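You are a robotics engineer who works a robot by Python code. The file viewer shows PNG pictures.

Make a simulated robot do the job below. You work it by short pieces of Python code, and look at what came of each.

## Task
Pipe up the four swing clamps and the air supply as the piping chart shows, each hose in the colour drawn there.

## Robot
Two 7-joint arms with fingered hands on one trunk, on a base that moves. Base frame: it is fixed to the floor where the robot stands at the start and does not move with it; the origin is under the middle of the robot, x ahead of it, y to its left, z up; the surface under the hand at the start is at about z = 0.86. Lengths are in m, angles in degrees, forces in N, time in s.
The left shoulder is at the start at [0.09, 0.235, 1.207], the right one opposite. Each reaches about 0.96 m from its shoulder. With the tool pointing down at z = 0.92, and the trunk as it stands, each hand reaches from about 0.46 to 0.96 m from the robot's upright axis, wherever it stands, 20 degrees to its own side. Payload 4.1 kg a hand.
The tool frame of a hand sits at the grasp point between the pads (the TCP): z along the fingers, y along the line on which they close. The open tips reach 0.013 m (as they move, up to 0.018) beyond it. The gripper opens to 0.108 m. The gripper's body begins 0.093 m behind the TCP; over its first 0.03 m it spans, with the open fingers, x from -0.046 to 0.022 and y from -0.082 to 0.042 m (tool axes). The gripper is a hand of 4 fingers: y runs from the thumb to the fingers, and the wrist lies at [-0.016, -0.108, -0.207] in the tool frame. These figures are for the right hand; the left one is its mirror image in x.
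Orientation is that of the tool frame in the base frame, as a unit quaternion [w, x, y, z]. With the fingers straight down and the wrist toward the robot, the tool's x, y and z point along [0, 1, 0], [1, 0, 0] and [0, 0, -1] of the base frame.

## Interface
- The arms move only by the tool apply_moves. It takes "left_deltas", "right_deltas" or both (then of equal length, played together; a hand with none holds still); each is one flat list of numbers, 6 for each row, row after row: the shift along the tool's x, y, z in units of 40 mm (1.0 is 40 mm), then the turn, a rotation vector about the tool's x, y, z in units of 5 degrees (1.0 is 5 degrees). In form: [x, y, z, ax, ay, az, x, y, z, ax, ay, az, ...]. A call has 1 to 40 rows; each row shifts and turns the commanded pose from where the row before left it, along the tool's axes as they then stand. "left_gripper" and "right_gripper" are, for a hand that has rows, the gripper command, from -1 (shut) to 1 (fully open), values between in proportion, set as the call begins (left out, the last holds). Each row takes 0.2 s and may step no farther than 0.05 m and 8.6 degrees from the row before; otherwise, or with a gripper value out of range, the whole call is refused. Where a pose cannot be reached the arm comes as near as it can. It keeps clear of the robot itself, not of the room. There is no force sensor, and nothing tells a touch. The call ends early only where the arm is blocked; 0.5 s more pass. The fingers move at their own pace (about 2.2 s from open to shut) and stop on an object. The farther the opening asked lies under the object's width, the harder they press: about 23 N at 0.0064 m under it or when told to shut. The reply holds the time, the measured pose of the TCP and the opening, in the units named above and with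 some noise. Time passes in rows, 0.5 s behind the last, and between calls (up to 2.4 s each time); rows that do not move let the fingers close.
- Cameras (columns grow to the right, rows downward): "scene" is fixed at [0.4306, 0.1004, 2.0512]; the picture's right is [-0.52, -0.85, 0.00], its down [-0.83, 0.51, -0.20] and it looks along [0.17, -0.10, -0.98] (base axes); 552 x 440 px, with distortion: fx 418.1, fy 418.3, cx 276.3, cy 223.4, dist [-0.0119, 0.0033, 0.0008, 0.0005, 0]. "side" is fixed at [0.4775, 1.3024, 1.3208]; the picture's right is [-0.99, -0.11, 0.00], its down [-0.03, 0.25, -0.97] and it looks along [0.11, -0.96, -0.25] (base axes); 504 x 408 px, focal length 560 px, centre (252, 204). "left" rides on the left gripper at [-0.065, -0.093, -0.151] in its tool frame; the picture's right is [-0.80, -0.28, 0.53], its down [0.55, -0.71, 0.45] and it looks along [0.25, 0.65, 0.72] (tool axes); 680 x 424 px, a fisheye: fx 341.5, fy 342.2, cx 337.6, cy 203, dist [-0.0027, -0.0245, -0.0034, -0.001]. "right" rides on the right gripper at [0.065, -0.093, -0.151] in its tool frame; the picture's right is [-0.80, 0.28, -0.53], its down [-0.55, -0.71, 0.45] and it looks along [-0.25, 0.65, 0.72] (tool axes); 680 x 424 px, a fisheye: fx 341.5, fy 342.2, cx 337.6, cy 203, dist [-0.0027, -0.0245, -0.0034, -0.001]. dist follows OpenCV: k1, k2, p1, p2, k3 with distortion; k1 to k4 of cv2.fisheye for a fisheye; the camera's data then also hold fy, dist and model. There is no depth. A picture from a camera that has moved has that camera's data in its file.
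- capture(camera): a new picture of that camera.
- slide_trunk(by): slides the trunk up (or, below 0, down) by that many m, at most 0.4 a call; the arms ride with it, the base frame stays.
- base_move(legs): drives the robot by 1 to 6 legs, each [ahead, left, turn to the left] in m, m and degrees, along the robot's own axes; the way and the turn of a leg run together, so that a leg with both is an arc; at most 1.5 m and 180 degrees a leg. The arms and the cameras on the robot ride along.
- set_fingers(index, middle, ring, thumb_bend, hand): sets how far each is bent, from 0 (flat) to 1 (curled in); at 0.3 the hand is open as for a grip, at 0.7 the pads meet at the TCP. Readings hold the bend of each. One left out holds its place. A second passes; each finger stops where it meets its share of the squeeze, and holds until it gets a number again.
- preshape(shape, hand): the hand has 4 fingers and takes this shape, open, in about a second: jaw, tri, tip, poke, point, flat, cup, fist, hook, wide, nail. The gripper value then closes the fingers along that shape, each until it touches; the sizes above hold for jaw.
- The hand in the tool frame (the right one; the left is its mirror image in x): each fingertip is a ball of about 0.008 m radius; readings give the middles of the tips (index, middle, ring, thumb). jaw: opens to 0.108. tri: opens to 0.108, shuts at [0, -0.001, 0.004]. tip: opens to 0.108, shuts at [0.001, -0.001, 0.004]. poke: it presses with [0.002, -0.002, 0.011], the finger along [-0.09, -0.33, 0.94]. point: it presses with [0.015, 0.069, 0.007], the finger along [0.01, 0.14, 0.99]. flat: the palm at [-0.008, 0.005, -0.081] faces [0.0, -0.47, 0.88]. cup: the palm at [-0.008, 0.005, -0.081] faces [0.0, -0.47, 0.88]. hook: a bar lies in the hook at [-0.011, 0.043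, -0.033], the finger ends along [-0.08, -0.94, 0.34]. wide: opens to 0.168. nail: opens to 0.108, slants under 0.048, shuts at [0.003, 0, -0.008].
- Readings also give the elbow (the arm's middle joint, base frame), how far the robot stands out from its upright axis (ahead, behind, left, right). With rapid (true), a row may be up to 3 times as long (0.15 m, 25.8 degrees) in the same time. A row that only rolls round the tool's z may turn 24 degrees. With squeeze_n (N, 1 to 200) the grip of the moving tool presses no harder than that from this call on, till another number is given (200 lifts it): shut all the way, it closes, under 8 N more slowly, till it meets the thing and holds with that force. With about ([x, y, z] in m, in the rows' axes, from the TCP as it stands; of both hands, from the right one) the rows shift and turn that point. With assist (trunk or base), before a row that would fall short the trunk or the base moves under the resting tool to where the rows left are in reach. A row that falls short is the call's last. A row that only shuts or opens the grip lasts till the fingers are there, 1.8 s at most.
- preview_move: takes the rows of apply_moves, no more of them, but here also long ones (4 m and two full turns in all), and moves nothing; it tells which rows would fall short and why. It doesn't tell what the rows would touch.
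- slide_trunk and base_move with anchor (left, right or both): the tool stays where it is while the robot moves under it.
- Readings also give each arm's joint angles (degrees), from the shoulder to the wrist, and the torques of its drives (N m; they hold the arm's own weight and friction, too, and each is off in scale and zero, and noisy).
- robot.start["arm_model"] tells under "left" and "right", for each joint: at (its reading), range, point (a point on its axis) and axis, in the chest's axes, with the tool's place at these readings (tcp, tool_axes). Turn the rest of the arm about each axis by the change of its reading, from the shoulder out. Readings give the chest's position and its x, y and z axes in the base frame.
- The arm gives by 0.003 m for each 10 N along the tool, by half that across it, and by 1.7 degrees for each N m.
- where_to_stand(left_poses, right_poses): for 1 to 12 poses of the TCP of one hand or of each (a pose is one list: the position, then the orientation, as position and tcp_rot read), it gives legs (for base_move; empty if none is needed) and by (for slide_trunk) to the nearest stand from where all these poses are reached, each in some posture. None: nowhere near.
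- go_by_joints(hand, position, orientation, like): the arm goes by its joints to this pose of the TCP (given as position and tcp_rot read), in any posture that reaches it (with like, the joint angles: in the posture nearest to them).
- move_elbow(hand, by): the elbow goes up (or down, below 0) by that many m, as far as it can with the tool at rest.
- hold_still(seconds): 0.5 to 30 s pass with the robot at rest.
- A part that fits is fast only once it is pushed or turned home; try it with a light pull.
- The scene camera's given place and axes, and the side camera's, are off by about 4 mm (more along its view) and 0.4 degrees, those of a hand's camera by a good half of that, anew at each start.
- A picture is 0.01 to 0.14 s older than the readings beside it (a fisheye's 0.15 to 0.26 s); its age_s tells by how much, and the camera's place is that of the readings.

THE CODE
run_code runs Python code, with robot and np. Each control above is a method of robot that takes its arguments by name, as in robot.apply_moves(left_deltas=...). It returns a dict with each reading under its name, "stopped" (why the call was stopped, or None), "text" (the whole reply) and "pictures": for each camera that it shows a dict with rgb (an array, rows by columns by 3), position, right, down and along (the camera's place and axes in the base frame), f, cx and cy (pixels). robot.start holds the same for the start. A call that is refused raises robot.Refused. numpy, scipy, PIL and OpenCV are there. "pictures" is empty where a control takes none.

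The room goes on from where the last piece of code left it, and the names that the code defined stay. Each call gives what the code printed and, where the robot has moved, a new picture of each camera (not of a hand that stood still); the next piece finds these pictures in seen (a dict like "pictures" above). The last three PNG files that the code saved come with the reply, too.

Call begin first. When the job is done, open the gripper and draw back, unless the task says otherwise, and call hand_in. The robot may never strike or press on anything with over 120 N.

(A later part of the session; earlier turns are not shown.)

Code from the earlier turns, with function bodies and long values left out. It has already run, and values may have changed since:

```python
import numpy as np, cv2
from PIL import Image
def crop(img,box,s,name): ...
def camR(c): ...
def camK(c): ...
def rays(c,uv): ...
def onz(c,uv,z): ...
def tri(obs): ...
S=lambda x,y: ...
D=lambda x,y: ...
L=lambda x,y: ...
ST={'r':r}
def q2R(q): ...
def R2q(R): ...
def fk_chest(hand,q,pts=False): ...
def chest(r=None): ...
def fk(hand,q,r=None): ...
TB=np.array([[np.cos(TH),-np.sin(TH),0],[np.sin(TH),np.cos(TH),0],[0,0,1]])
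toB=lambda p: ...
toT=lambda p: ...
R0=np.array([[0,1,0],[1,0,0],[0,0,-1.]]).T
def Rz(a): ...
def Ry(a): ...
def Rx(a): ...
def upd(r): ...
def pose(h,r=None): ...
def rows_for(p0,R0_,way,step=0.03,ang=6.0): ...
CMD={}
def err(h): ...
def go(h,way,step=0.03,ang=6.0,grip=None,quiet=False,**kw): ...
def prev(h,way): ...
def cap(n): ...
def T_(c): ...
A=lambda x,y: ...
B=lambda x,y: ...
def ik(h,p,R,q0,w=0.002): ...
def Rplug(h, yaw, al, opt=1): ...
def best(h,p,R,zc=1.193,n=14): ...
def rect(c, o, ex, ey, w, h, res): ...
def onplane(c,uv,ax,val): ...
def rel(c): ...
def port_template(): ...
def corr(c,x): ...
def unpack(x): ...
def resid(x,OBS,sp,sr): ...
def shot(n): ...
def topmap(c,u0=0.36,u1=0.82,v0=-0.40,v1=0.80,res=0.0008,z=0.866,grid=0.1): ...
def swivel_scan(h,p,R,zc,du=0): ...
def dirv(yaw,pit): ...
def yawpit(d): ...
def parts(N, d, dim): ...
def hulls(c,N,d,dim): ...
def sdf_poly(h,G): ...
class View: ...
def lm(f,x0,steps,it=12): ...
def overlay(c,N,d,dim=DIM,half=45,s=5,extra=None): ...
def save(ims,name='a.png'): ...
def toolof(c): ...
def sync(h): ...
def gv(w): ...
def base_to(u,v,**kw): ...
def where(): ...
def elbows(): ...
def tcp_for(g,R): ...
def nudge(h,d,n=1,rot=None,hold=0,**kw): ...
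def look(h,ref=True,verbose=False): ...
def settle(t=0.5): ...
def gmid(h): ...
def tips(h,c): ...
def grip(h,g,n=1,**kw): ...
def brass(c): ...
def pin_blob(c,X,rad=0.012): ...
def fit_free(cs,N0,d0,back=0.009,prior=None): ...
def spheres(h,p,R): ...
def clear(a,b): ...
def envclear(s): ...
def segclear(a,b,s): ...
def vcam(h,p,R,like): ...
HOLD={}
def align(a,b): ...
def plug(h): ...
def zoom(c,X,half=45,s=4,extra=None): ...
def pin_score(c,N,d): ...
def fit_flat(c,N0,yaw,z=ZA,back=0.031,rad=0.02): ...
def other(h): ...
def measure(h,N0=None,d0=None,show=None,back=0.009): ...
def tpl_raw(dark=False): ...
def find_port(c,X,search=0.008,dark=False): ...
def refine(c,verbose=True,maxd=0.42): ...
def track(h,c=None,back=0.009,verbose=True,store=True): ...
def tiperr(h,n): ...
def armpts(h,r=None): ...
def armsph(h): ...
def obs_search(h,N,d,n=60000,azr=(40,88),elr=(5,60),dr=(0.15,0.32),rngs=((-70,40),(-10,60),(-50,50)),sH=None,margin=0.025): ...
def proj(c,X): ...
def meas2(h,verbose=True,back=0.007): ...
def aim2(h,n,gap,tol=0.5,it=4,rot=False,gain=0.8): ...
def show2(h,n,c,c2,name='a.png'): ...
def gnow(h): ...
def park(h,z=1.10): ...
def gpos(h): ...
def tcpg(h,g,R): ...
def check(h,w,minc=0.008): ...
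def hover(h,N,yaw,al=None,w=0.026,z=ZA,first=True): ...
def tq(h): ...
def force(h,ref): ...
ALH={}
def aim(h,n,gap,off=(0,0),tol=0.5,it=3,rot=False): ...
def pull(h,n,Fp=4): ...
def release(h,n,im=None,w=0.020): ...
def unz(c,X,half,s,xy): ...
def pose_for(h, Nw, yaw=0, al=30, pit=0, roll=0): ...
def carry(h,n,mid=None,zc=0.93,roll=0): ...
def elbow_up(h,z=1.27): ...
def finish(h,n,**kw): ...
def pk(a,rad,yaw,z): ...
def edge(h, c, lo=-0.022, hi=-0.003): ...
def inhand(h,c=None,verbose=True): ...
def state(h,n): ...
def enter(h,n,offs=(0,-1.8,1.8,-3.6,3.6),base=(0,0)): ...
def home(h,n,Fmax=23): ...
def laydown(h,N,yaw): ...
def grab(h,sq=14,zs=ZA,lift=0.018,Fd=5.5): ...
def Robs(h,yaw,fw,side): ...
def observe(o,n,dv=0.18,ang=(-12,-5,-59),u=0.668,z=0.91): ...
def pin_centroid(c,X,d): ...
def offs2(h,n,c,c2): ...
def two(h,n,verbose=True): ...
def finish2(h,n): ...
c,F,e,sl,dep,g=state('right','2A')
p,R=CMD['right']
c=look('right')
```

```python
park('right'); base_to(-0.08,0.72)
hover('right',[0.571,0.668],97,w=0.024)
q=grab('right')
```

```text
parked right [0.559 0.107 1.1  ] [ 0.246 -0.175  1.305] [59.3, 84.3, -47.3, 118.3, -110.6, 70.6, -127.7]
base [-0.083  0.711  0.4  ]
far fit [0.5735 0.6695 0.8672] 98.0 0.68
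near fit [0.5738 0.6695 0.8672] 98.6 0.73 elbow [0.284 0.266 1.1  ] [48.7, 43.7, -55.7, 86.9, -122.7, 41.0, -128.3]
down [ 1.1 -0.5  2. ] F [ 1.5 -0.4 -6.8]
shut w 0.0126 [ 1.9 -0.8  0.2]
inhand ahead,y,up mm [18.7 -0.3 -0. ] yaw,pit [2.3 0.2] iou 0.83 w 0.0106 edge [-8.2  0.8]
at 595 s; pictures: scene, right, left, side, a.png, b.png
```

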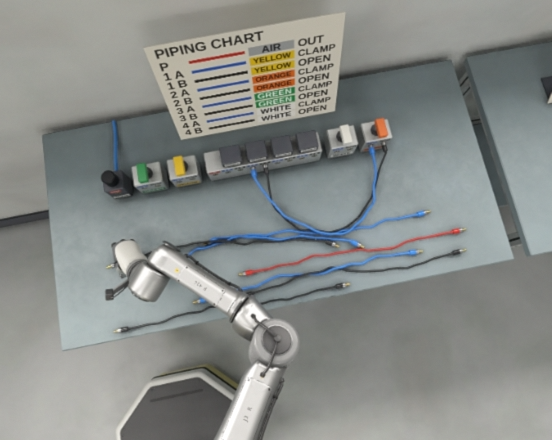

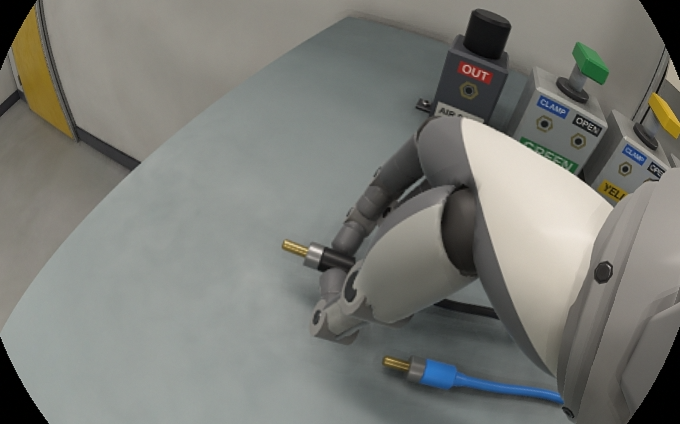

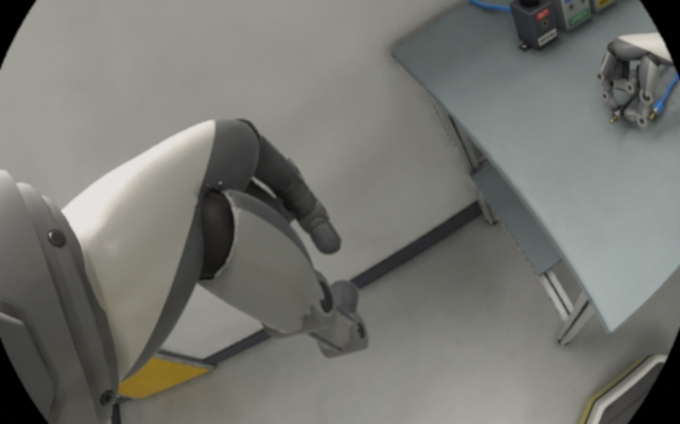

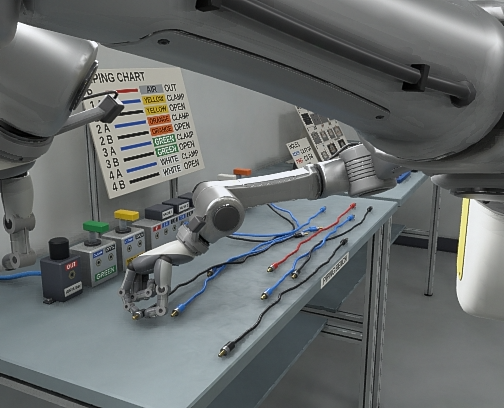

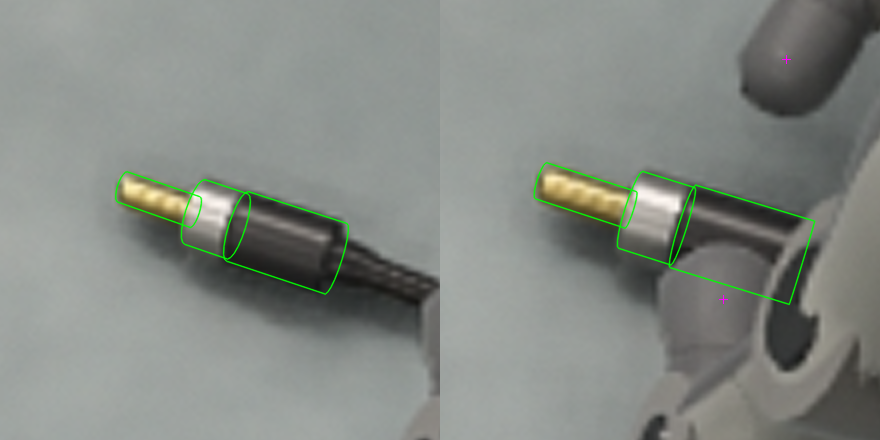

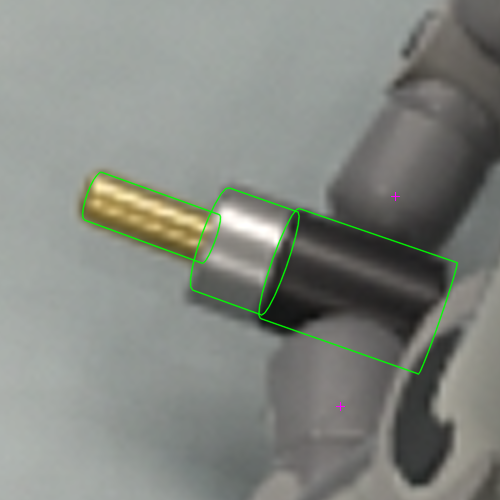

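```python
def move(h,pts,step=0.02):
    look(h); w=[pose_for(h,m[:3],m[3],ALH[h]) for m in pts]
    if not check(h,w): raise Exception('no way')
    r=go(h,w,step=step,ang=5,quiet=True); settle()
    if r['stopped']: raise Exception('stopped')
    look(h); print('at',plug(h)[0].round(3),'w',ST['r'][h+'_grip_width'],elbows()[h],ST['r'][h+'_joint angles'])
def smap(name='a.png',v0=-0.4,v1=0.9,res=0.001): Image.fromarray(topmap(shot('scene'),u0=0.35,u1=0.80,v0=v0,v1=v1,res=res)).save(name)
move('right',[[0.57,0.66,0.98,95],[0.50,0.68,0.99,95],[0.48,0.76,0.95,95],[0.48,0.825,0.91,92]])
smap()
```

```text
at [0.481 0.83  0.913] w 0.0098 [0.312 0.364 1.068] [51.8, 27.7, -57.5, 103.3, -149.9, 65.7, -96.3]
at 600 s; pictures: scene, right, side, a.png
```

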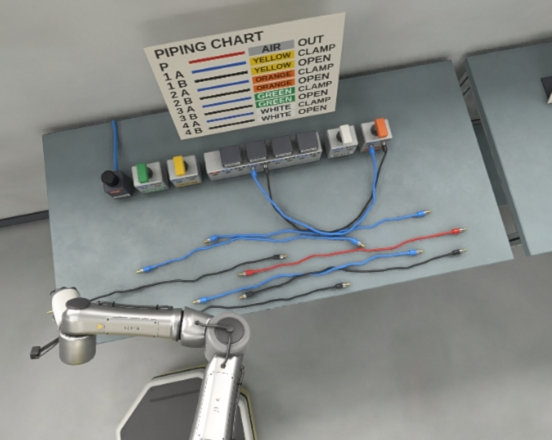

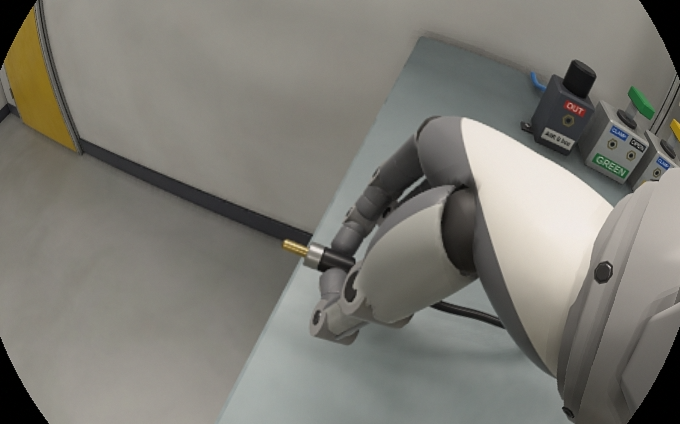

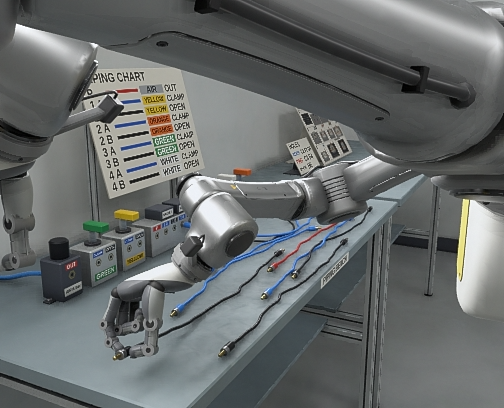

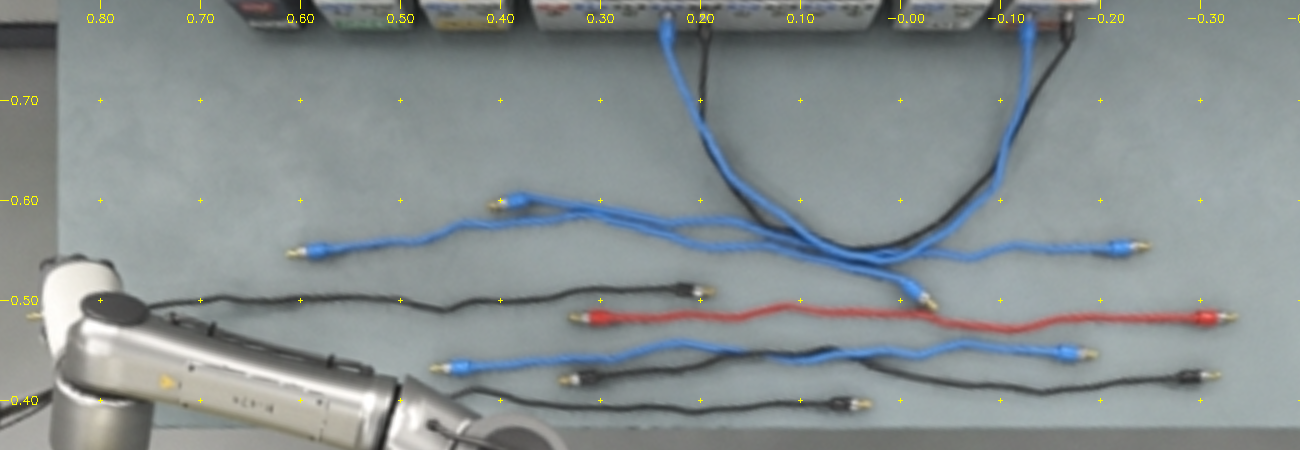

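```python
move('right',[[0.49,0.84,1.05,85],[0.51,0.85,1.19,80]])
smap()
```

```text
at [0.509 0.849 1.189] w 0.0098 [0.39  0.428 1.225] [77.1, 24.8, -40.9, 102.9, -133.8, 95.5, -88.4]
at 605 s; pictures: scene, right, side, a.png
```

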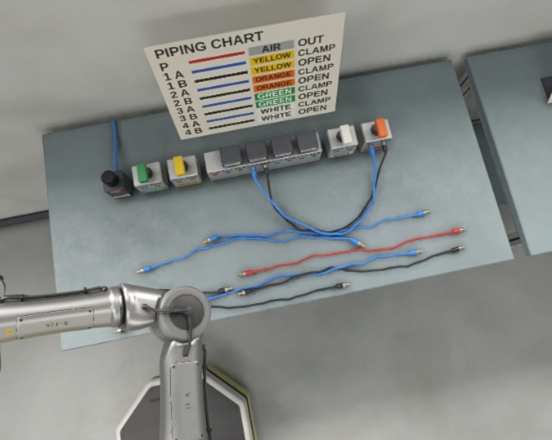

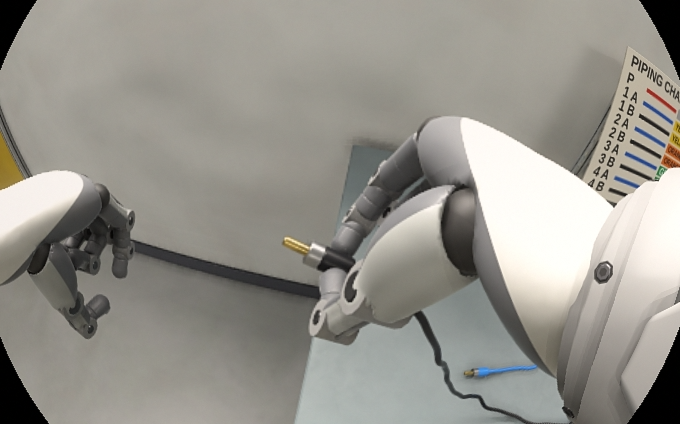

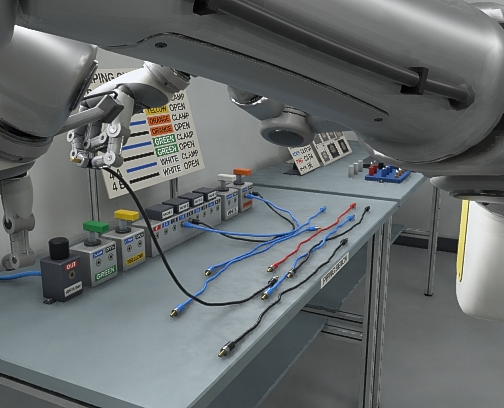

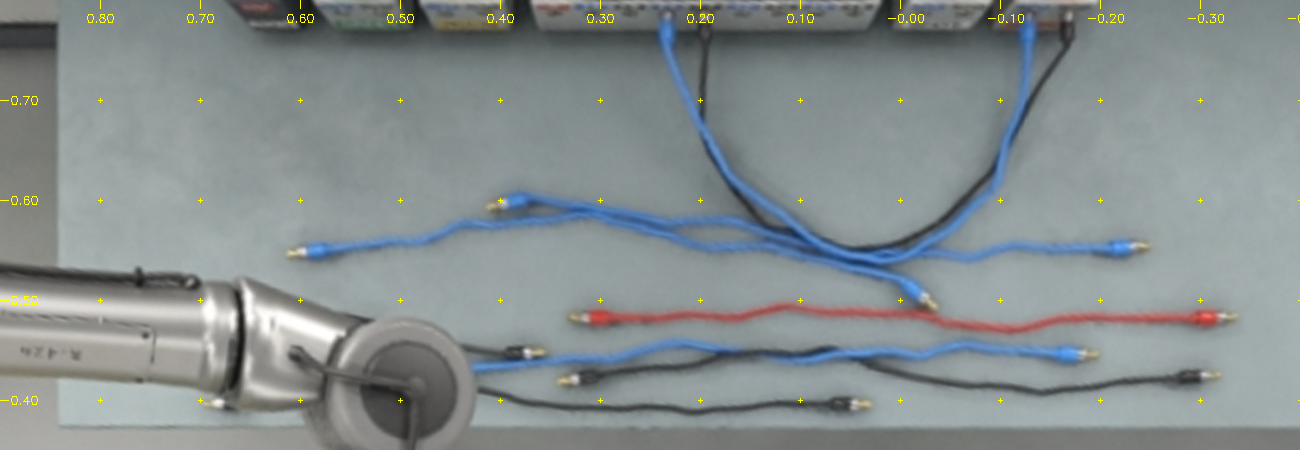

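```python
move('right',[[0.56,0.82,1.33,85],[0.58,0.74,1.50,88]],step=0.025)
base_to(-0.02,0.36)
settle(2); look('right'); print(plug('right'))
cs=shot('side'); save([cv2.resize(cs['rgb'],None,fx=2,fy=2,interpolation=cv2.INTER_CUBIC)])
```

```text
at [0.583 0.739 1.497] w 0.0 [0.364 0.417 1.42 ] [102.3, 34.1, -25.1, 63.3, -114.0, 99.4, -125.3]
base [-0.02   0.352 -0.3  ]
(array([0.6448, 0.3794, 1.4992]), array([0.0424, 0.9991, 0.0004]))
at 619 s; pictures: scene, right, left, side, a.png
```

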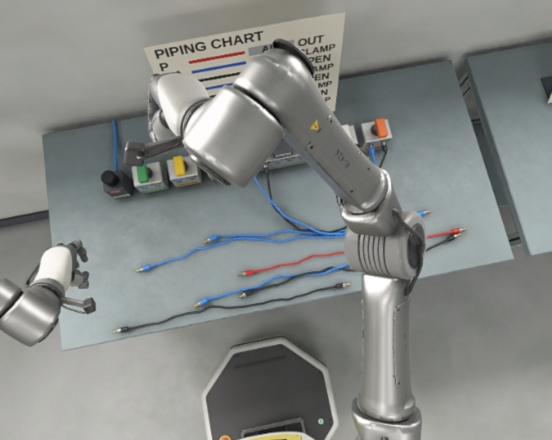

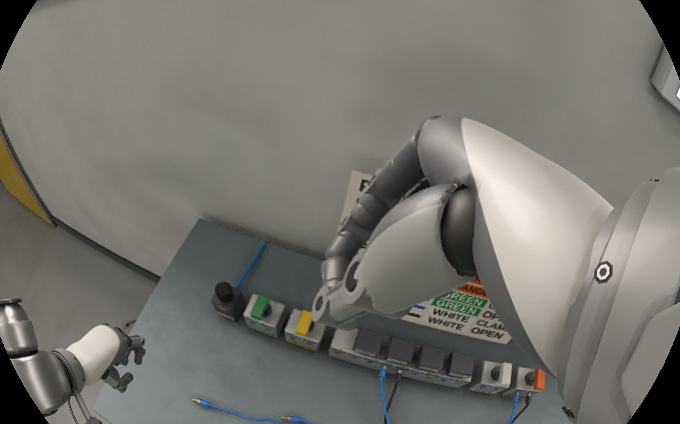

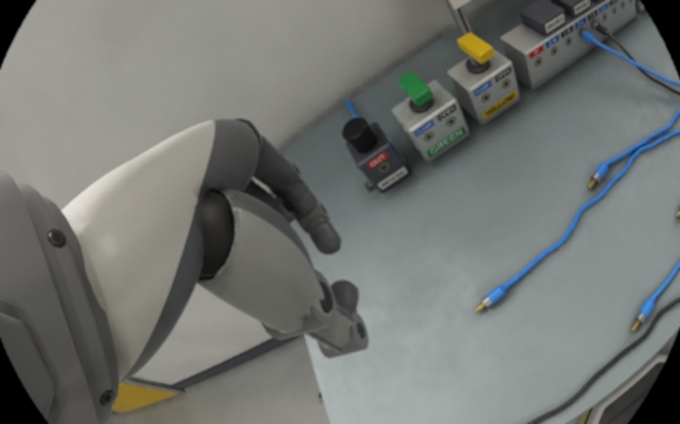

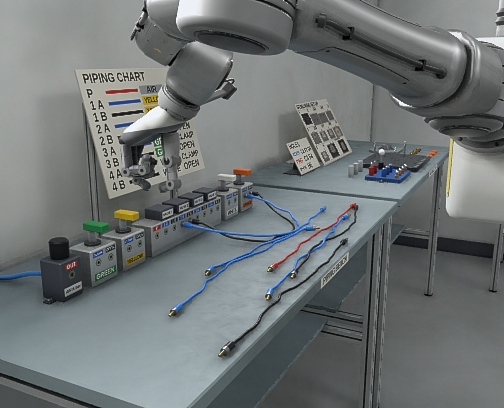

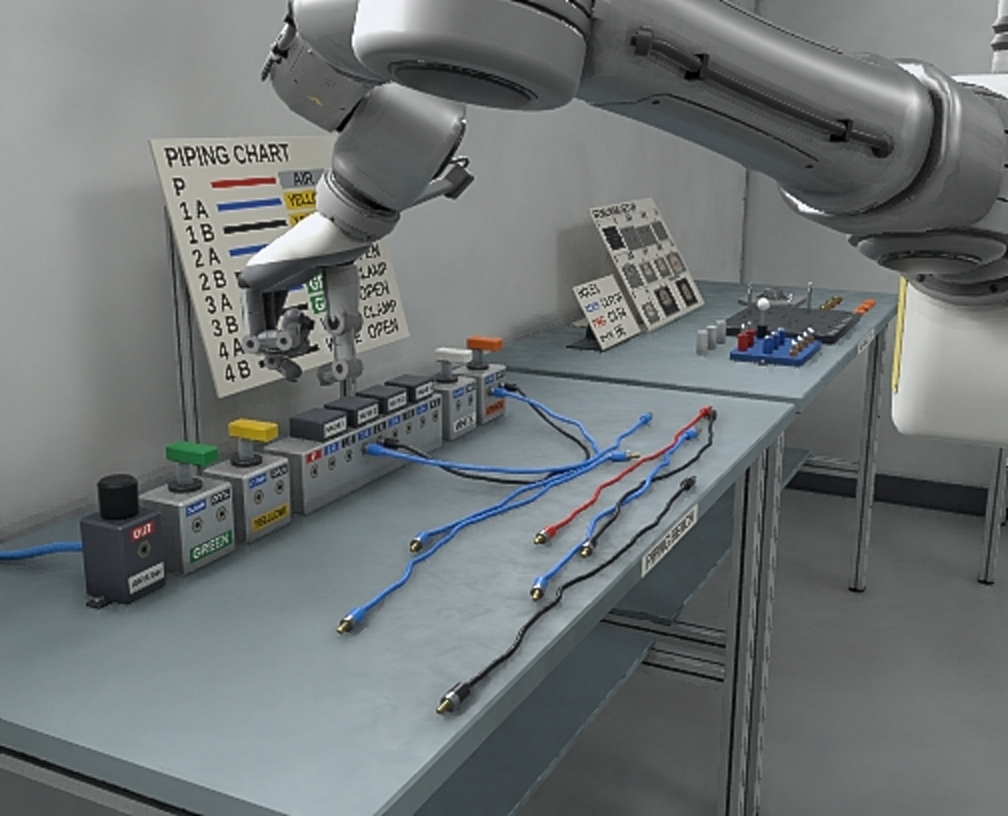

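```python
grip('right',gv(0.026),1); look('right',False)
go('right',[([0.56,0.10,1.3],R0)],quiet=True); park('right')
look('left',False); p,R=CMD['left']
w=[([0.50,0.90,1.15],Rz(40)@R0)]
print(prev('left',w)[:100]); go('left',w,quiet=True); settle()
c=shot('left'); s=shot('scene')
save([cv2.resize(s['rgb'],None,fx=2,fy=2,interpolation=cv2.INTER_CUBIC)])
```

```text
parked right [0.536 0.05  1.096] [ 0.232 -0.233  1.281] [52.2, 80.6, -37.9, 118.4, -112.9, 75.5, -129.5]
every row is in reach
left fingertips at the last pose, as now bent (base frame): [[0.799, 0.675, 1.
at 630 s; pictures: scene, right, left, side, a.png
```

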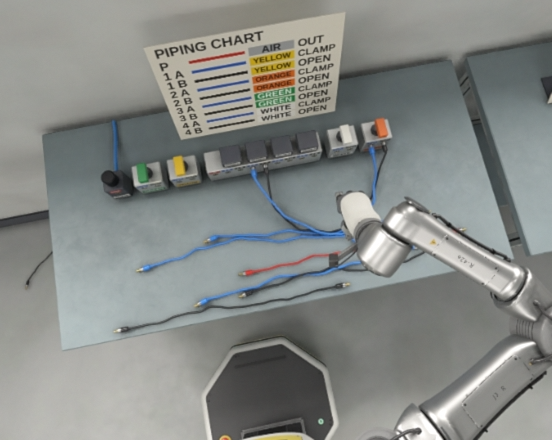

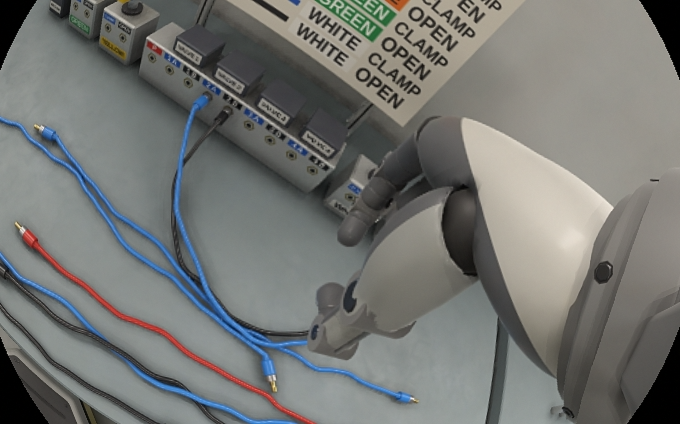

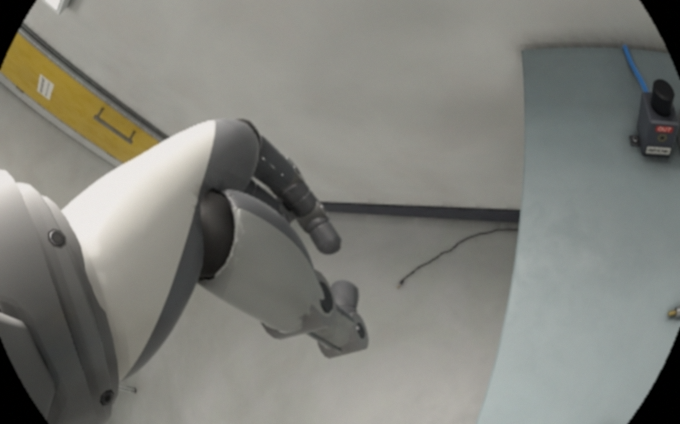

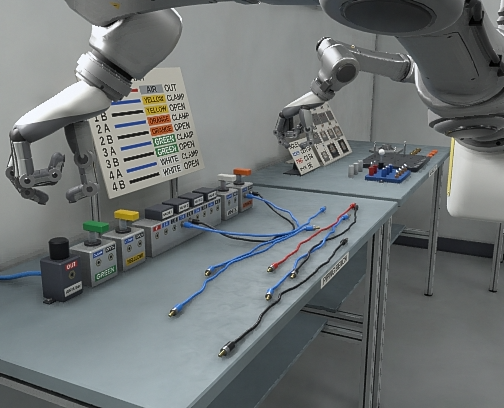

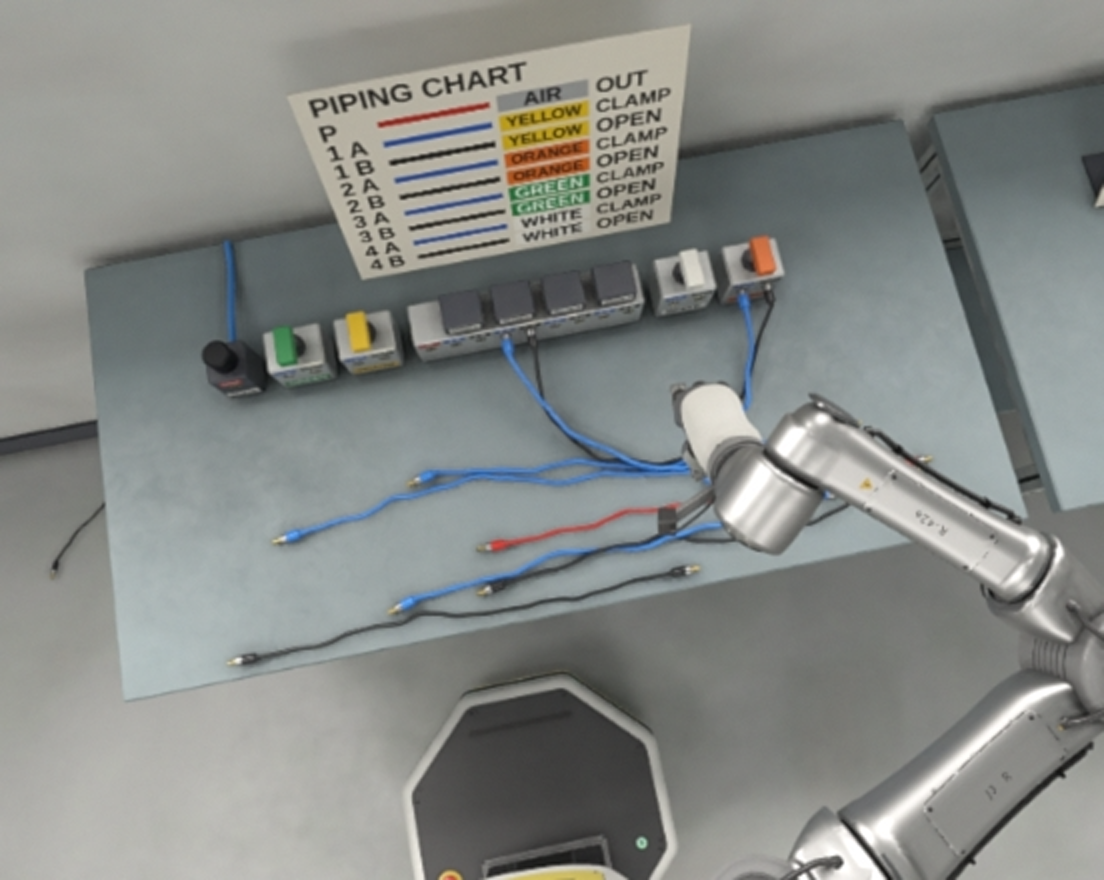

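```python
print(onz(s,[(26.3,288),(28,279),(52,252)],0.006), onz(s,[(0,226),(48,215)],0.0))
print(onz(c,[(399,288),(405,279),(460,241),(516,229)],0.006), onz(c,[(340,212),(515,222)],0.0), onz(c,[(133,389)],0))
print(tri([(s,(26.3,288)),(c,(399,288))]))
print(ST['r']['trunk travel left (down, up)'],ST['r']['stands out'])
park('left'); base_to(-0.05,1.30)
c=shot('right'); c2=shot('left')
save([cv2.resize(c['rgb'],None,fx=2,fy=2,interpolation=cv2.INTER_CUBIC)])
```

```text
[[0.7012 1.417  0.006 ]
 [0.7432 1.4053 0.006 ]
 [0.8528 1.2774 0.006 ]] [[1.0376 1.5267 0.    ]
 [1.0463 1.2833 0.    ]]
[[0.6985 1.4109 0.006 ]
 [0.7409 1.3945 0.006 ]
 [0.9311 1.1901 0.006 ]
 [0.9988 0.9605 0.006 ]] [[1.0321 1.8466 0.    ]
 [1.0312 0.9688 0.    ]] [[-0.6552  3.3228  0.    ]]
(array([0.6905, 1.3849, 0.0611]), [array([0.1, 0.3]), array([ 0. , -0.4])])
[-0.769, 0.171] [0.62, 0.289, 0.674, 0.658]
parked left [0.546 0.653 1.097] [0.23  0.921 1.378] [84.7, 87.7, -80.1, 117.5, -108.6, 59.3, -122.2]
base [-0.057  1.318 -0.4  ]
at 638 s; pictures: scene, right, left, side, a.png
```

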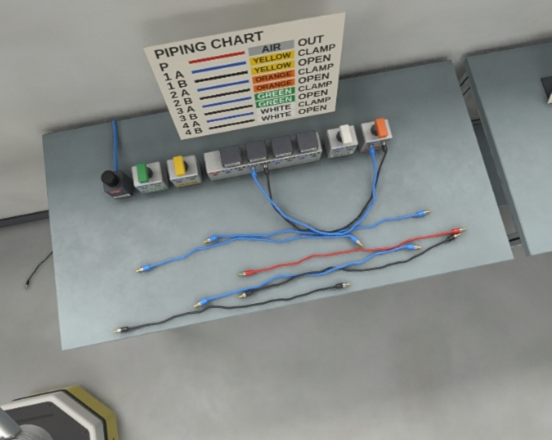

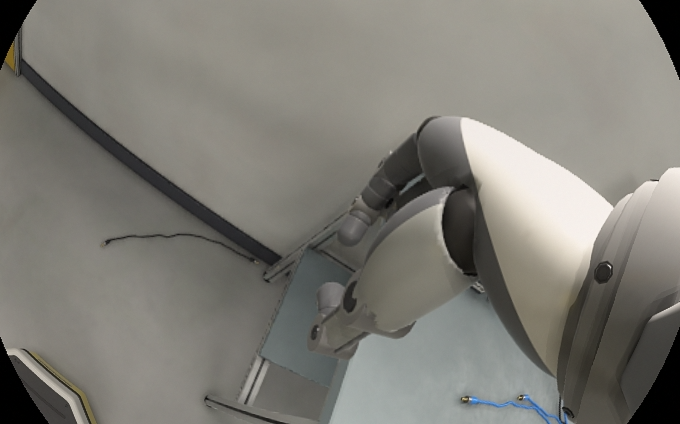

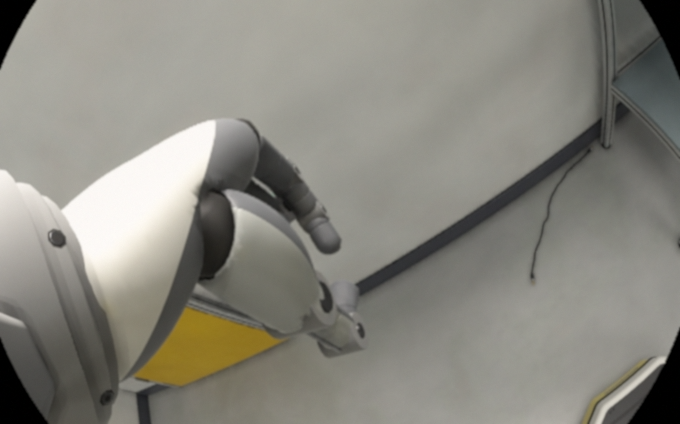

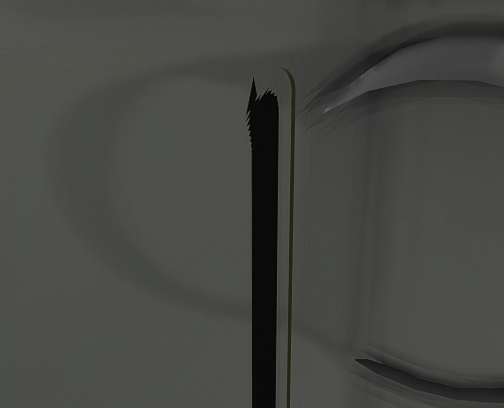

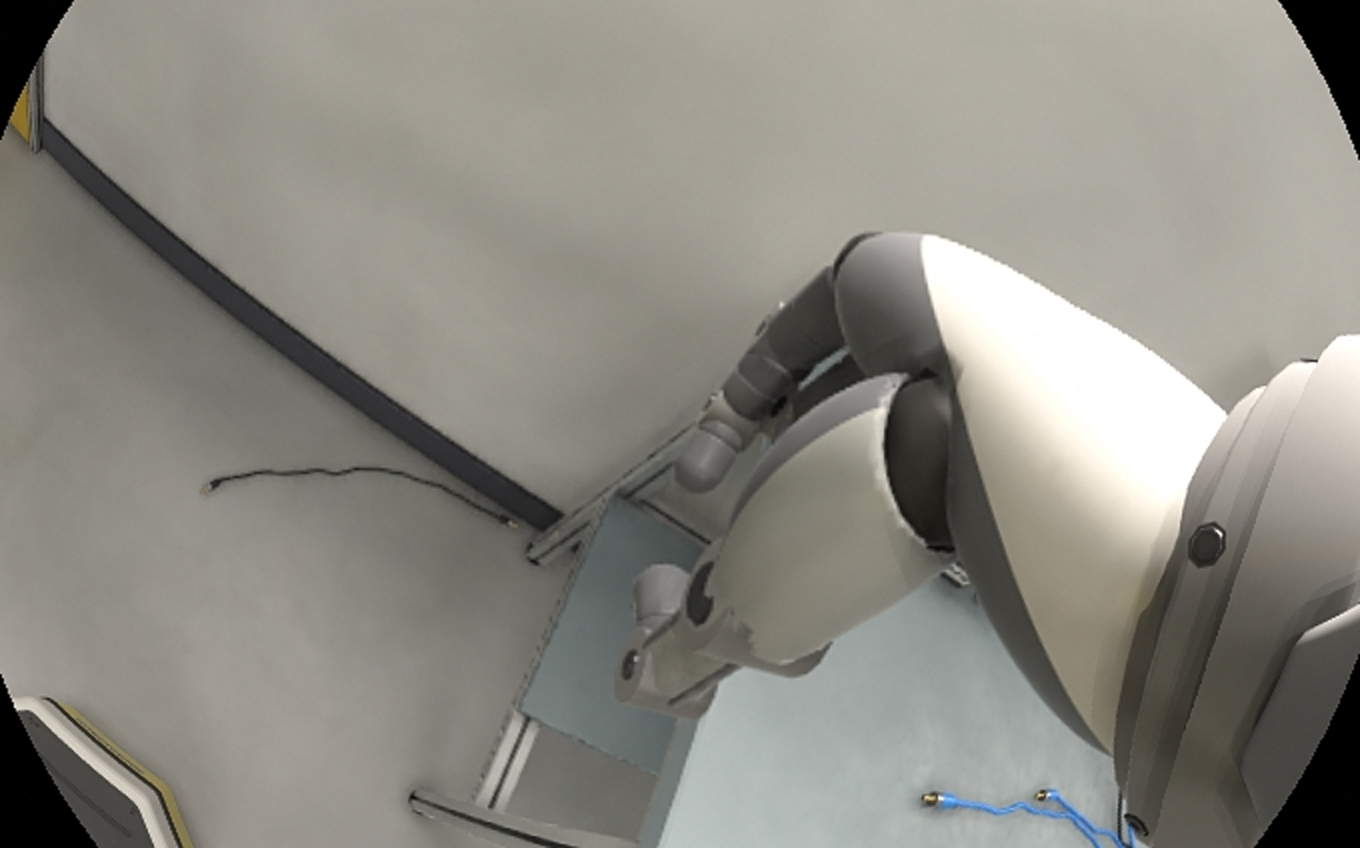

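```python
print(tri([(c,(102.5,246)),(c2,(532,280))]),tri([(c,(257,262)),(c2,(590,151))]))
print(onz(c,[(101.5,247),(108,241),(121,237)],0.006))
for zc in(0.52,0.62):
  for du,dv in((0.62,-0.25),(0.62,-0.1),(0.55,-0.25),(0.55,-0.35),(0.62,0.05)):
    o=best('right',[du,dv,0.01],Rplug('right',163,22),zc,n=14)
    print(zc,du,dv,[(round(a[0]),np.round(a[1]).astype(int).tolist(),a[2].round(2).tolist()) for a in o[:2]])
```

```text
(array([0.7102, 1.4145, 0.0118]), [array([ 0.7, -1.1]), array([0.6, 1.1])]) (array([ 1.0222,  0.8719, -0.0257]), [array([-0.7,  1.1]), array([-0.7, -1.1])])
[[0.7013 1.4167 0.006 ]
 [0.7356 1.4095 0.006 ]
 [0.7796 1.3773 0.006 ]]
0.52 0.62 -0.25 [(0, [75, 30, -136, 37, -164, -63, -92], [0.45, -0.33, 0.44])]
0.52 0.62 -0.1 [(0, [80, 21, -134, 45, -164, -50, -85], [0.46, -0.26, 0.46])]
0.52 0.55 -0.25 [(9, [76, -3, 138, 79, 110, 95, 40], [0.44, -0.16, 0.4])]
0.52 0.55 -0.35 []
0.52 0.62 0.05 [(23, [47, 0, -3, 29, -129, 76, 115], [0.37, -0.19, 0.28]), (6, [82, 3, -138, 34, -158, -48, -75], [0.45, -0.15, 0.43])]
0.62 0.62 -0.25 []
0.62 0.62 -0.1 []
0.62 0.55 -0.25 [(35, [47, 37, -99, 37, -22, 57, 83], [0.35, -0.41, 0.41])]
0.62 0.55 -0.35 []
0.62 0.62 0.05 []
at 638 s; pictures: none, as the robot has not moved
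```

```python
for hd in(0,20):
  for du,dv in((0.52,-0.15),(0.52,0.0),(0.58,0.0),(0.48,-0.1),(0.5,0.1)):
    o=best('right',[du,dv,0.01],Rplug('right',165-hd,18),0.52,n=30)
    o=[a for a in o if a[2][2]>0.25]
    print(hd,du,dv,[(round(a[0]),np.round(a[1]).astype(int).tolist(),a[2].round(2).tolist()) for a in o[:2]])
```

```text
0 0.52 -0.15 [(34, [63, 48, -113, 78, -19, 31, 93], [0.39, -0.45, 0.43]), (3, [87, 29, -144, 74, -145, -36, -111], [0.46, -0.31, 0.52])]
0 0.52 0.0 [(39, [65, 33, -108, 73, -32, 26, 114], [0.42, -0.36, 0.4]), (37, [43, 29, -63, 67, -84, 52, 135], [0.35, -0.36, 0.28])]
0 0.58 0.0 [(44, [45, 21, -53, 51, -86, 60, 125], [0.36, -0.32, 0.28]), (0, [86, 16, -131, 60, -164, -33, -84], [0.47, -0.22, 0.48])]
0 0.48 -0.1 [(34, [64, 46, -113, 86, -25, 22, 101], [0.39, -0.44, 0.42]), (5, [85, 33, -132, 86, -159, -21, -101], [0.46, -0.33, 0.52])]
0 0.5 0.1 [(15, [91, 7, -132, 69, -149, -20, -90], [0.46, -0.15, 0.5]), (10, [90, 8, -130, 70, -154, -19, -86], [0.46, -0.16, 0.5])]
20 0.52 -0.15 [(13, [83, 39, -134, 83, -139, -19, -111], [0.44, -0.37, 0.52]), (10, [84, 38, -137, 82, -133, -21, -114], [0.45, -0.36, 0.52])]
20 0.52 0.0 [(34, [67, 36, -113, 83, -34, 5, 132], [0.42, -0.38, 0.41]), (21, [84, 26, -126, 81, -140, -6, -101], [0.47, -0.28, 0.5])]
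20 0.58 0.0 [(16, [86, 20, -131, 69, -147, -16, -88], [0.47, -0.24, 0.5]), (10, [88, 18, -137, 67, -133, -20, -96], [0.47, -0.23, 0.5])]
20 0.48 -0.1 [(21, [80, 40, -126, 91, -136, -8, -116], [0.44, -0.38, 0.5]), (14, [83, 38, -133, 89, -121, -13, -128], [0.45, -0.36, 0.51])]
20 0.5 0.1 [(9, [90, 10, -138, 74, -97, -14, -127], [0.46, -0.17, 0.5]), (0, [86, 15, -121, 83, -164, 5, -70], [0.47, -0.2, 0.49])]
at 638 s; pictures: none, as the robot has not moved
```

```python
base_to(-0.05,1.55); base_to(0.18,1.55)
zc=ST['r']['chest position'][2]; R=Rplug('right',165,18); p=np.array([0.74,1.405,zc-0.36])
o=best('right',[0.56,-0.145,zc-0.36],R,zc,n=30); print([(round(a[0]),np.round(a[1]).astype(int).tolist(),a[2].round(2).tolist()) for a in o[:4]])
r=upd(robot.go_by_joints(hand='right',position=[float(x) for x in toB(p)],orientation=[float(x) for x in R2q(TB@R)],like=[70,50,-105,80,-25,35,90]))
print(r['right_joint angles'],elbows(),r['stands out'],pose('right')[0])
```

```text
base [-0.054  1.555  0.1  ]
base [0.179 1.546 0.2  ]
[(0, [102, 40, -137, 87, -164, -36, -89], [0.44, -0.34, 1.38]), (0, [102, 40, -137, 87, -164, -36, -89], [0.44, -0.34, 1.38])]
[80.0, 56.3, -113.8, 87.8, -22.6, 36.6, 107.7] {'left': array([0.43 , 2.118, 1.378]), 'right': array([0.583, 1.083, 1.277])} [0.652, 0.289, 0.652, 0.548] [0.7401 1.405  0.9035]
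at 648 s; pictures: scene, right, left, side
```

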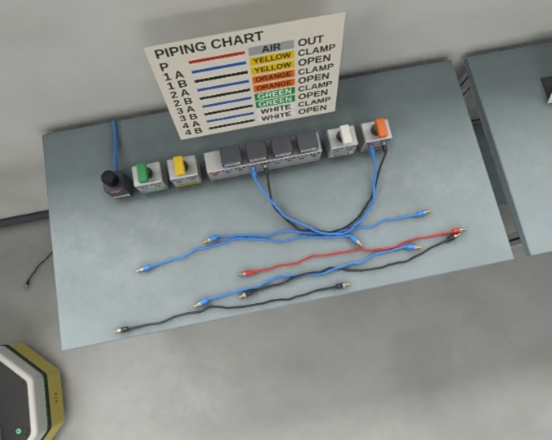

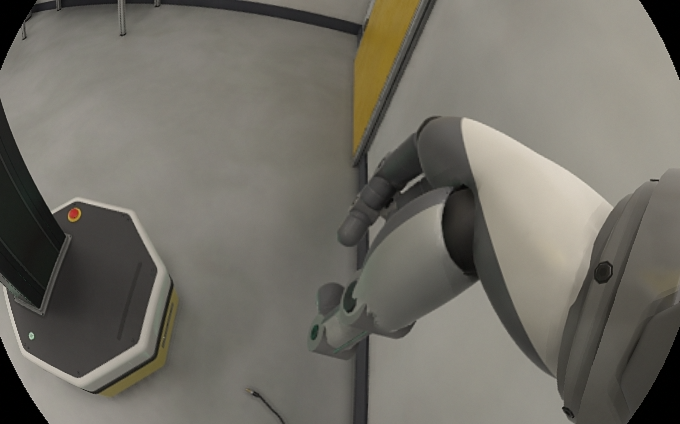

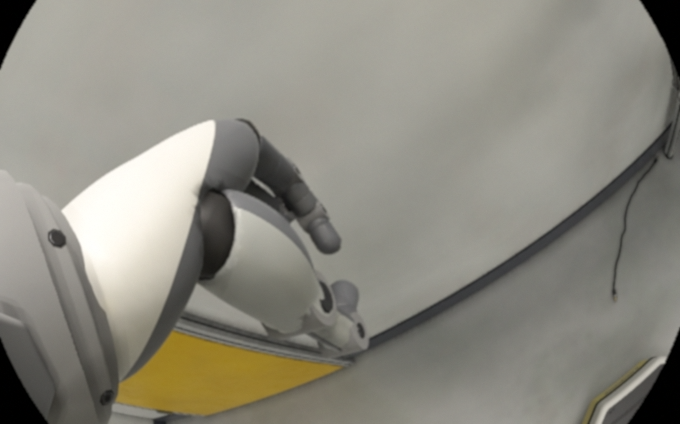

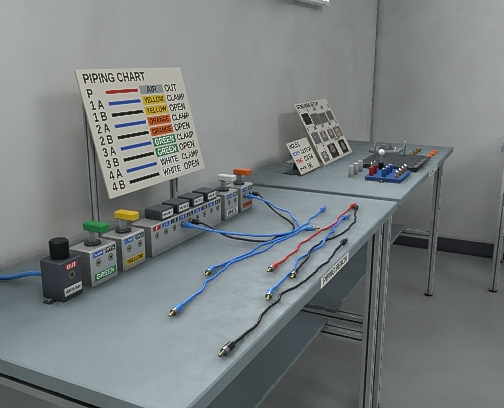

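```python
upd(robot.slide_trunk(by=-0.38)); print(elbows())
upd(robot.slide_trunk(by=-0.36)); settle(); print(elbows(),ST['r']['chest position'],ST['r']['trunk travel left (down, up)'])
c=look('right',False); N,yaw,q=fit_flat(c,[0.715,1.414],168,z=0.0063,rad=0.04); print(N,yaw,q,CMD['right'][0])
save([overlay(c,N,dirv(yaw,0),half=55,s=4)])
```

```text
{'left': array([0.43 , 2.117, 0.996]), 'right': array([0.58 , 1.084, 0.896])}
{'left': array([0.428, 2.119, 0.639]), 'right': array([0.583, 1.085, 0.537])} [0.7088, 1.3862, 0.5227] [-0.029, 0.911]
[0.713  1.4143 0.0063] 158.7685585662182 0.7 [0.74   1.4043 0.1636]
at 660 s; pictures: scene, right, left, side, a.png
```

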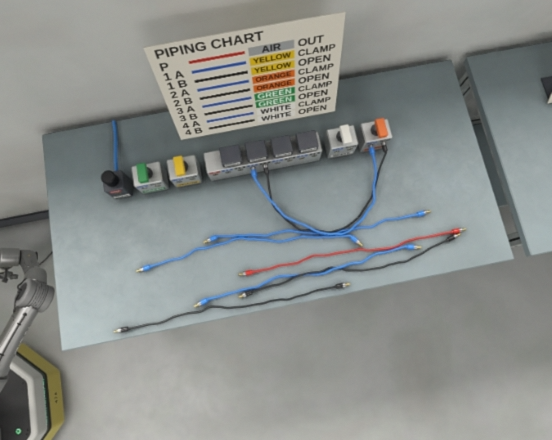

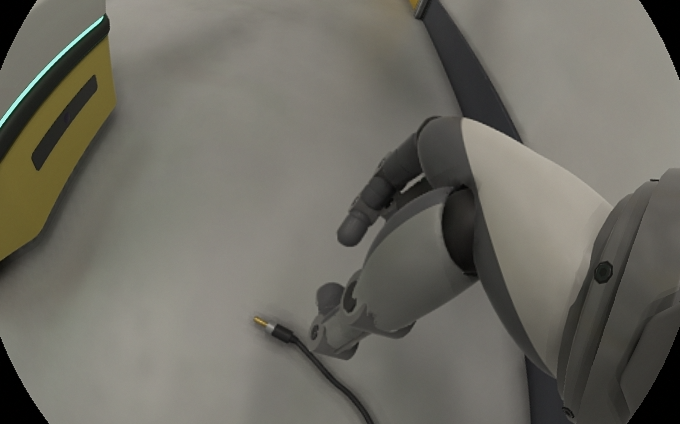

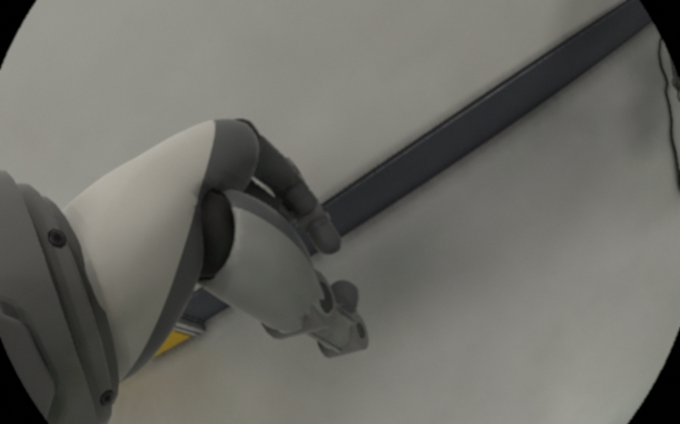

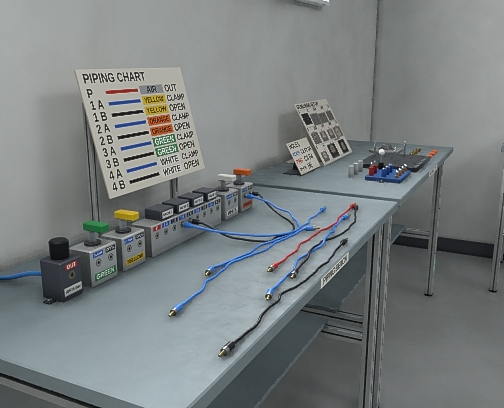

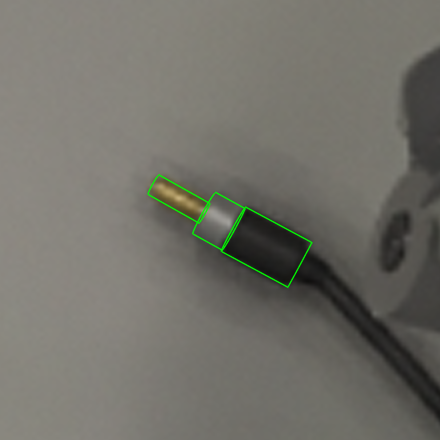

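```python
hover('right',N,yaw,al=10,w=0.024,z=0.0063)
q=grab('right',sq=8,zs=0.0063,lift=0.03)
```

```text
far fit [0.711  1.4129 0.0063] 159.0 0.74
near fit [0.712  1.4126 0.0063] 159.1 0.76 elbow [0.567 1.09  0.433] [63.3, 49.5, -110.6, 82.1, -25.3, 18.3, 99.5]
down [-0.2  1.2  2.7] F [ 2.3 -1.5 -7. ]
shut w 0.0112 [2.2 0.8 1.5]
inhand ahead,y,up mm [18.9  0.8  0.1] yaw,pit [0.7 0.1] iou 0.78 w 0.0097 edge [-7.6  0.8]
at 671 s; pictures: scene, right, side, a.png, b.png
```

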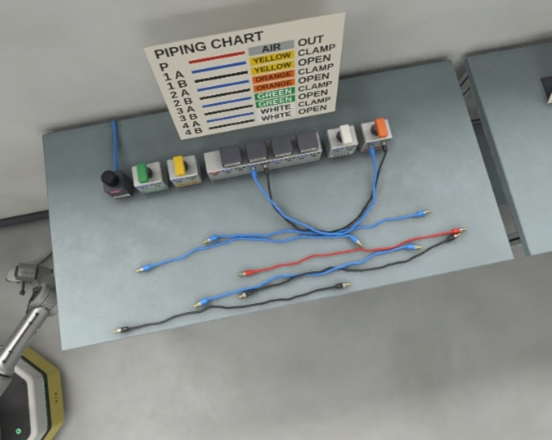

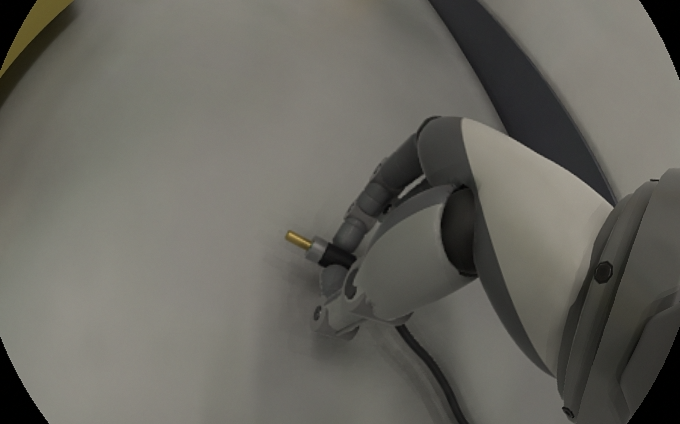

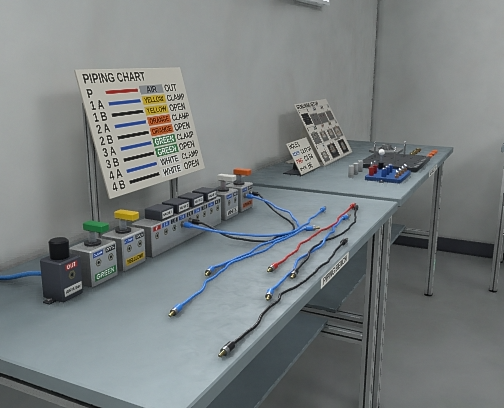

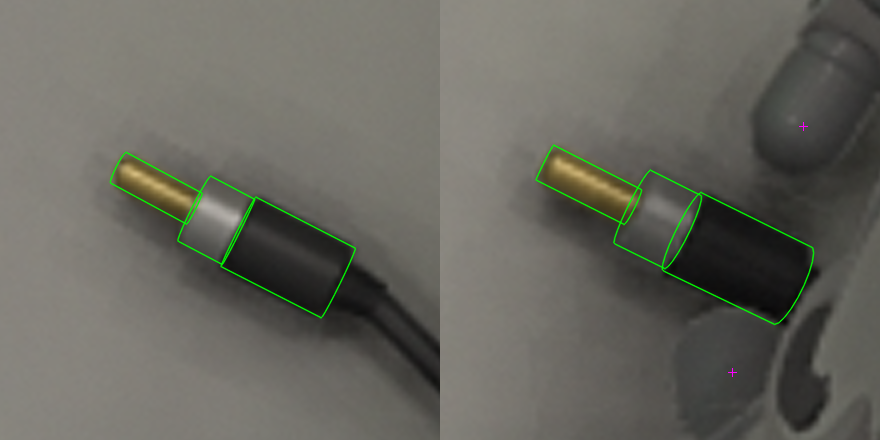

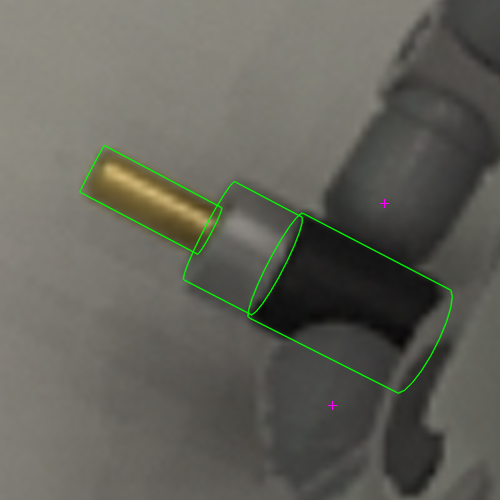

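```python
def moveP(h,pts,step=0.02,ang=4):
    look(h,False); w=[pose_for(h,m[:3],m[3],ALH[h],pit=m[4]) for m in pts]
    t=prev(h,w)
    if not t.startswith('every'): print(t[:600]); return False
    r=go(h,w,step=step,ang=ang,quiet=True); settle()
    c=look(h,False); h0=HOLD[h]; c,q=track(h,c,store=False); print('at',plug(h)[0].round(3),elbows()[h],ST['r'][h+'_joint angles']); IMS.append(overlay(c,*plug(h),half=45,s=3.5 if False else 4))
    return q>0.3
IMS=[]
for m in ([0.71,1.42,0.12,152,20],[0.71,1.45,0.22,138,42],[0.72,1.50,0.33,120,62]):
    if not moveP('right',[m]): break
save(IMS)
```

```text
track dN [-0.1 -0.1  0. ] rot -0.5 iou 0.72 e 3.5 w 0.0097
at [0.71  1.42  0.119] [0.573 1.081 0.475] [69.2, 53.4, -110.4, 83.1, -14.4, 35.1, 109.7]
track dN [-0.2 -0.1  0.1] rot -0.8 iou 0.74 e 3.1 w 0.0097
at [0.709 1.449 0.223] [0.554 1.053 0.493] [68.8, 59.1, -105.1, 91.1, -1.3, 38.6, 122.4]
track dN [ 0.2 -0.  -0.1] rot 0.7 iou 0.72 e 3.0 w 0.0096
at [0.718 1.5   0.328] [0.518 1.024 0.471] [59.6, 63.3, -88.3, 108.0, 14.8, 23.1, 127.4]
at 678 s; pictures: scene, right, side, a.png
```

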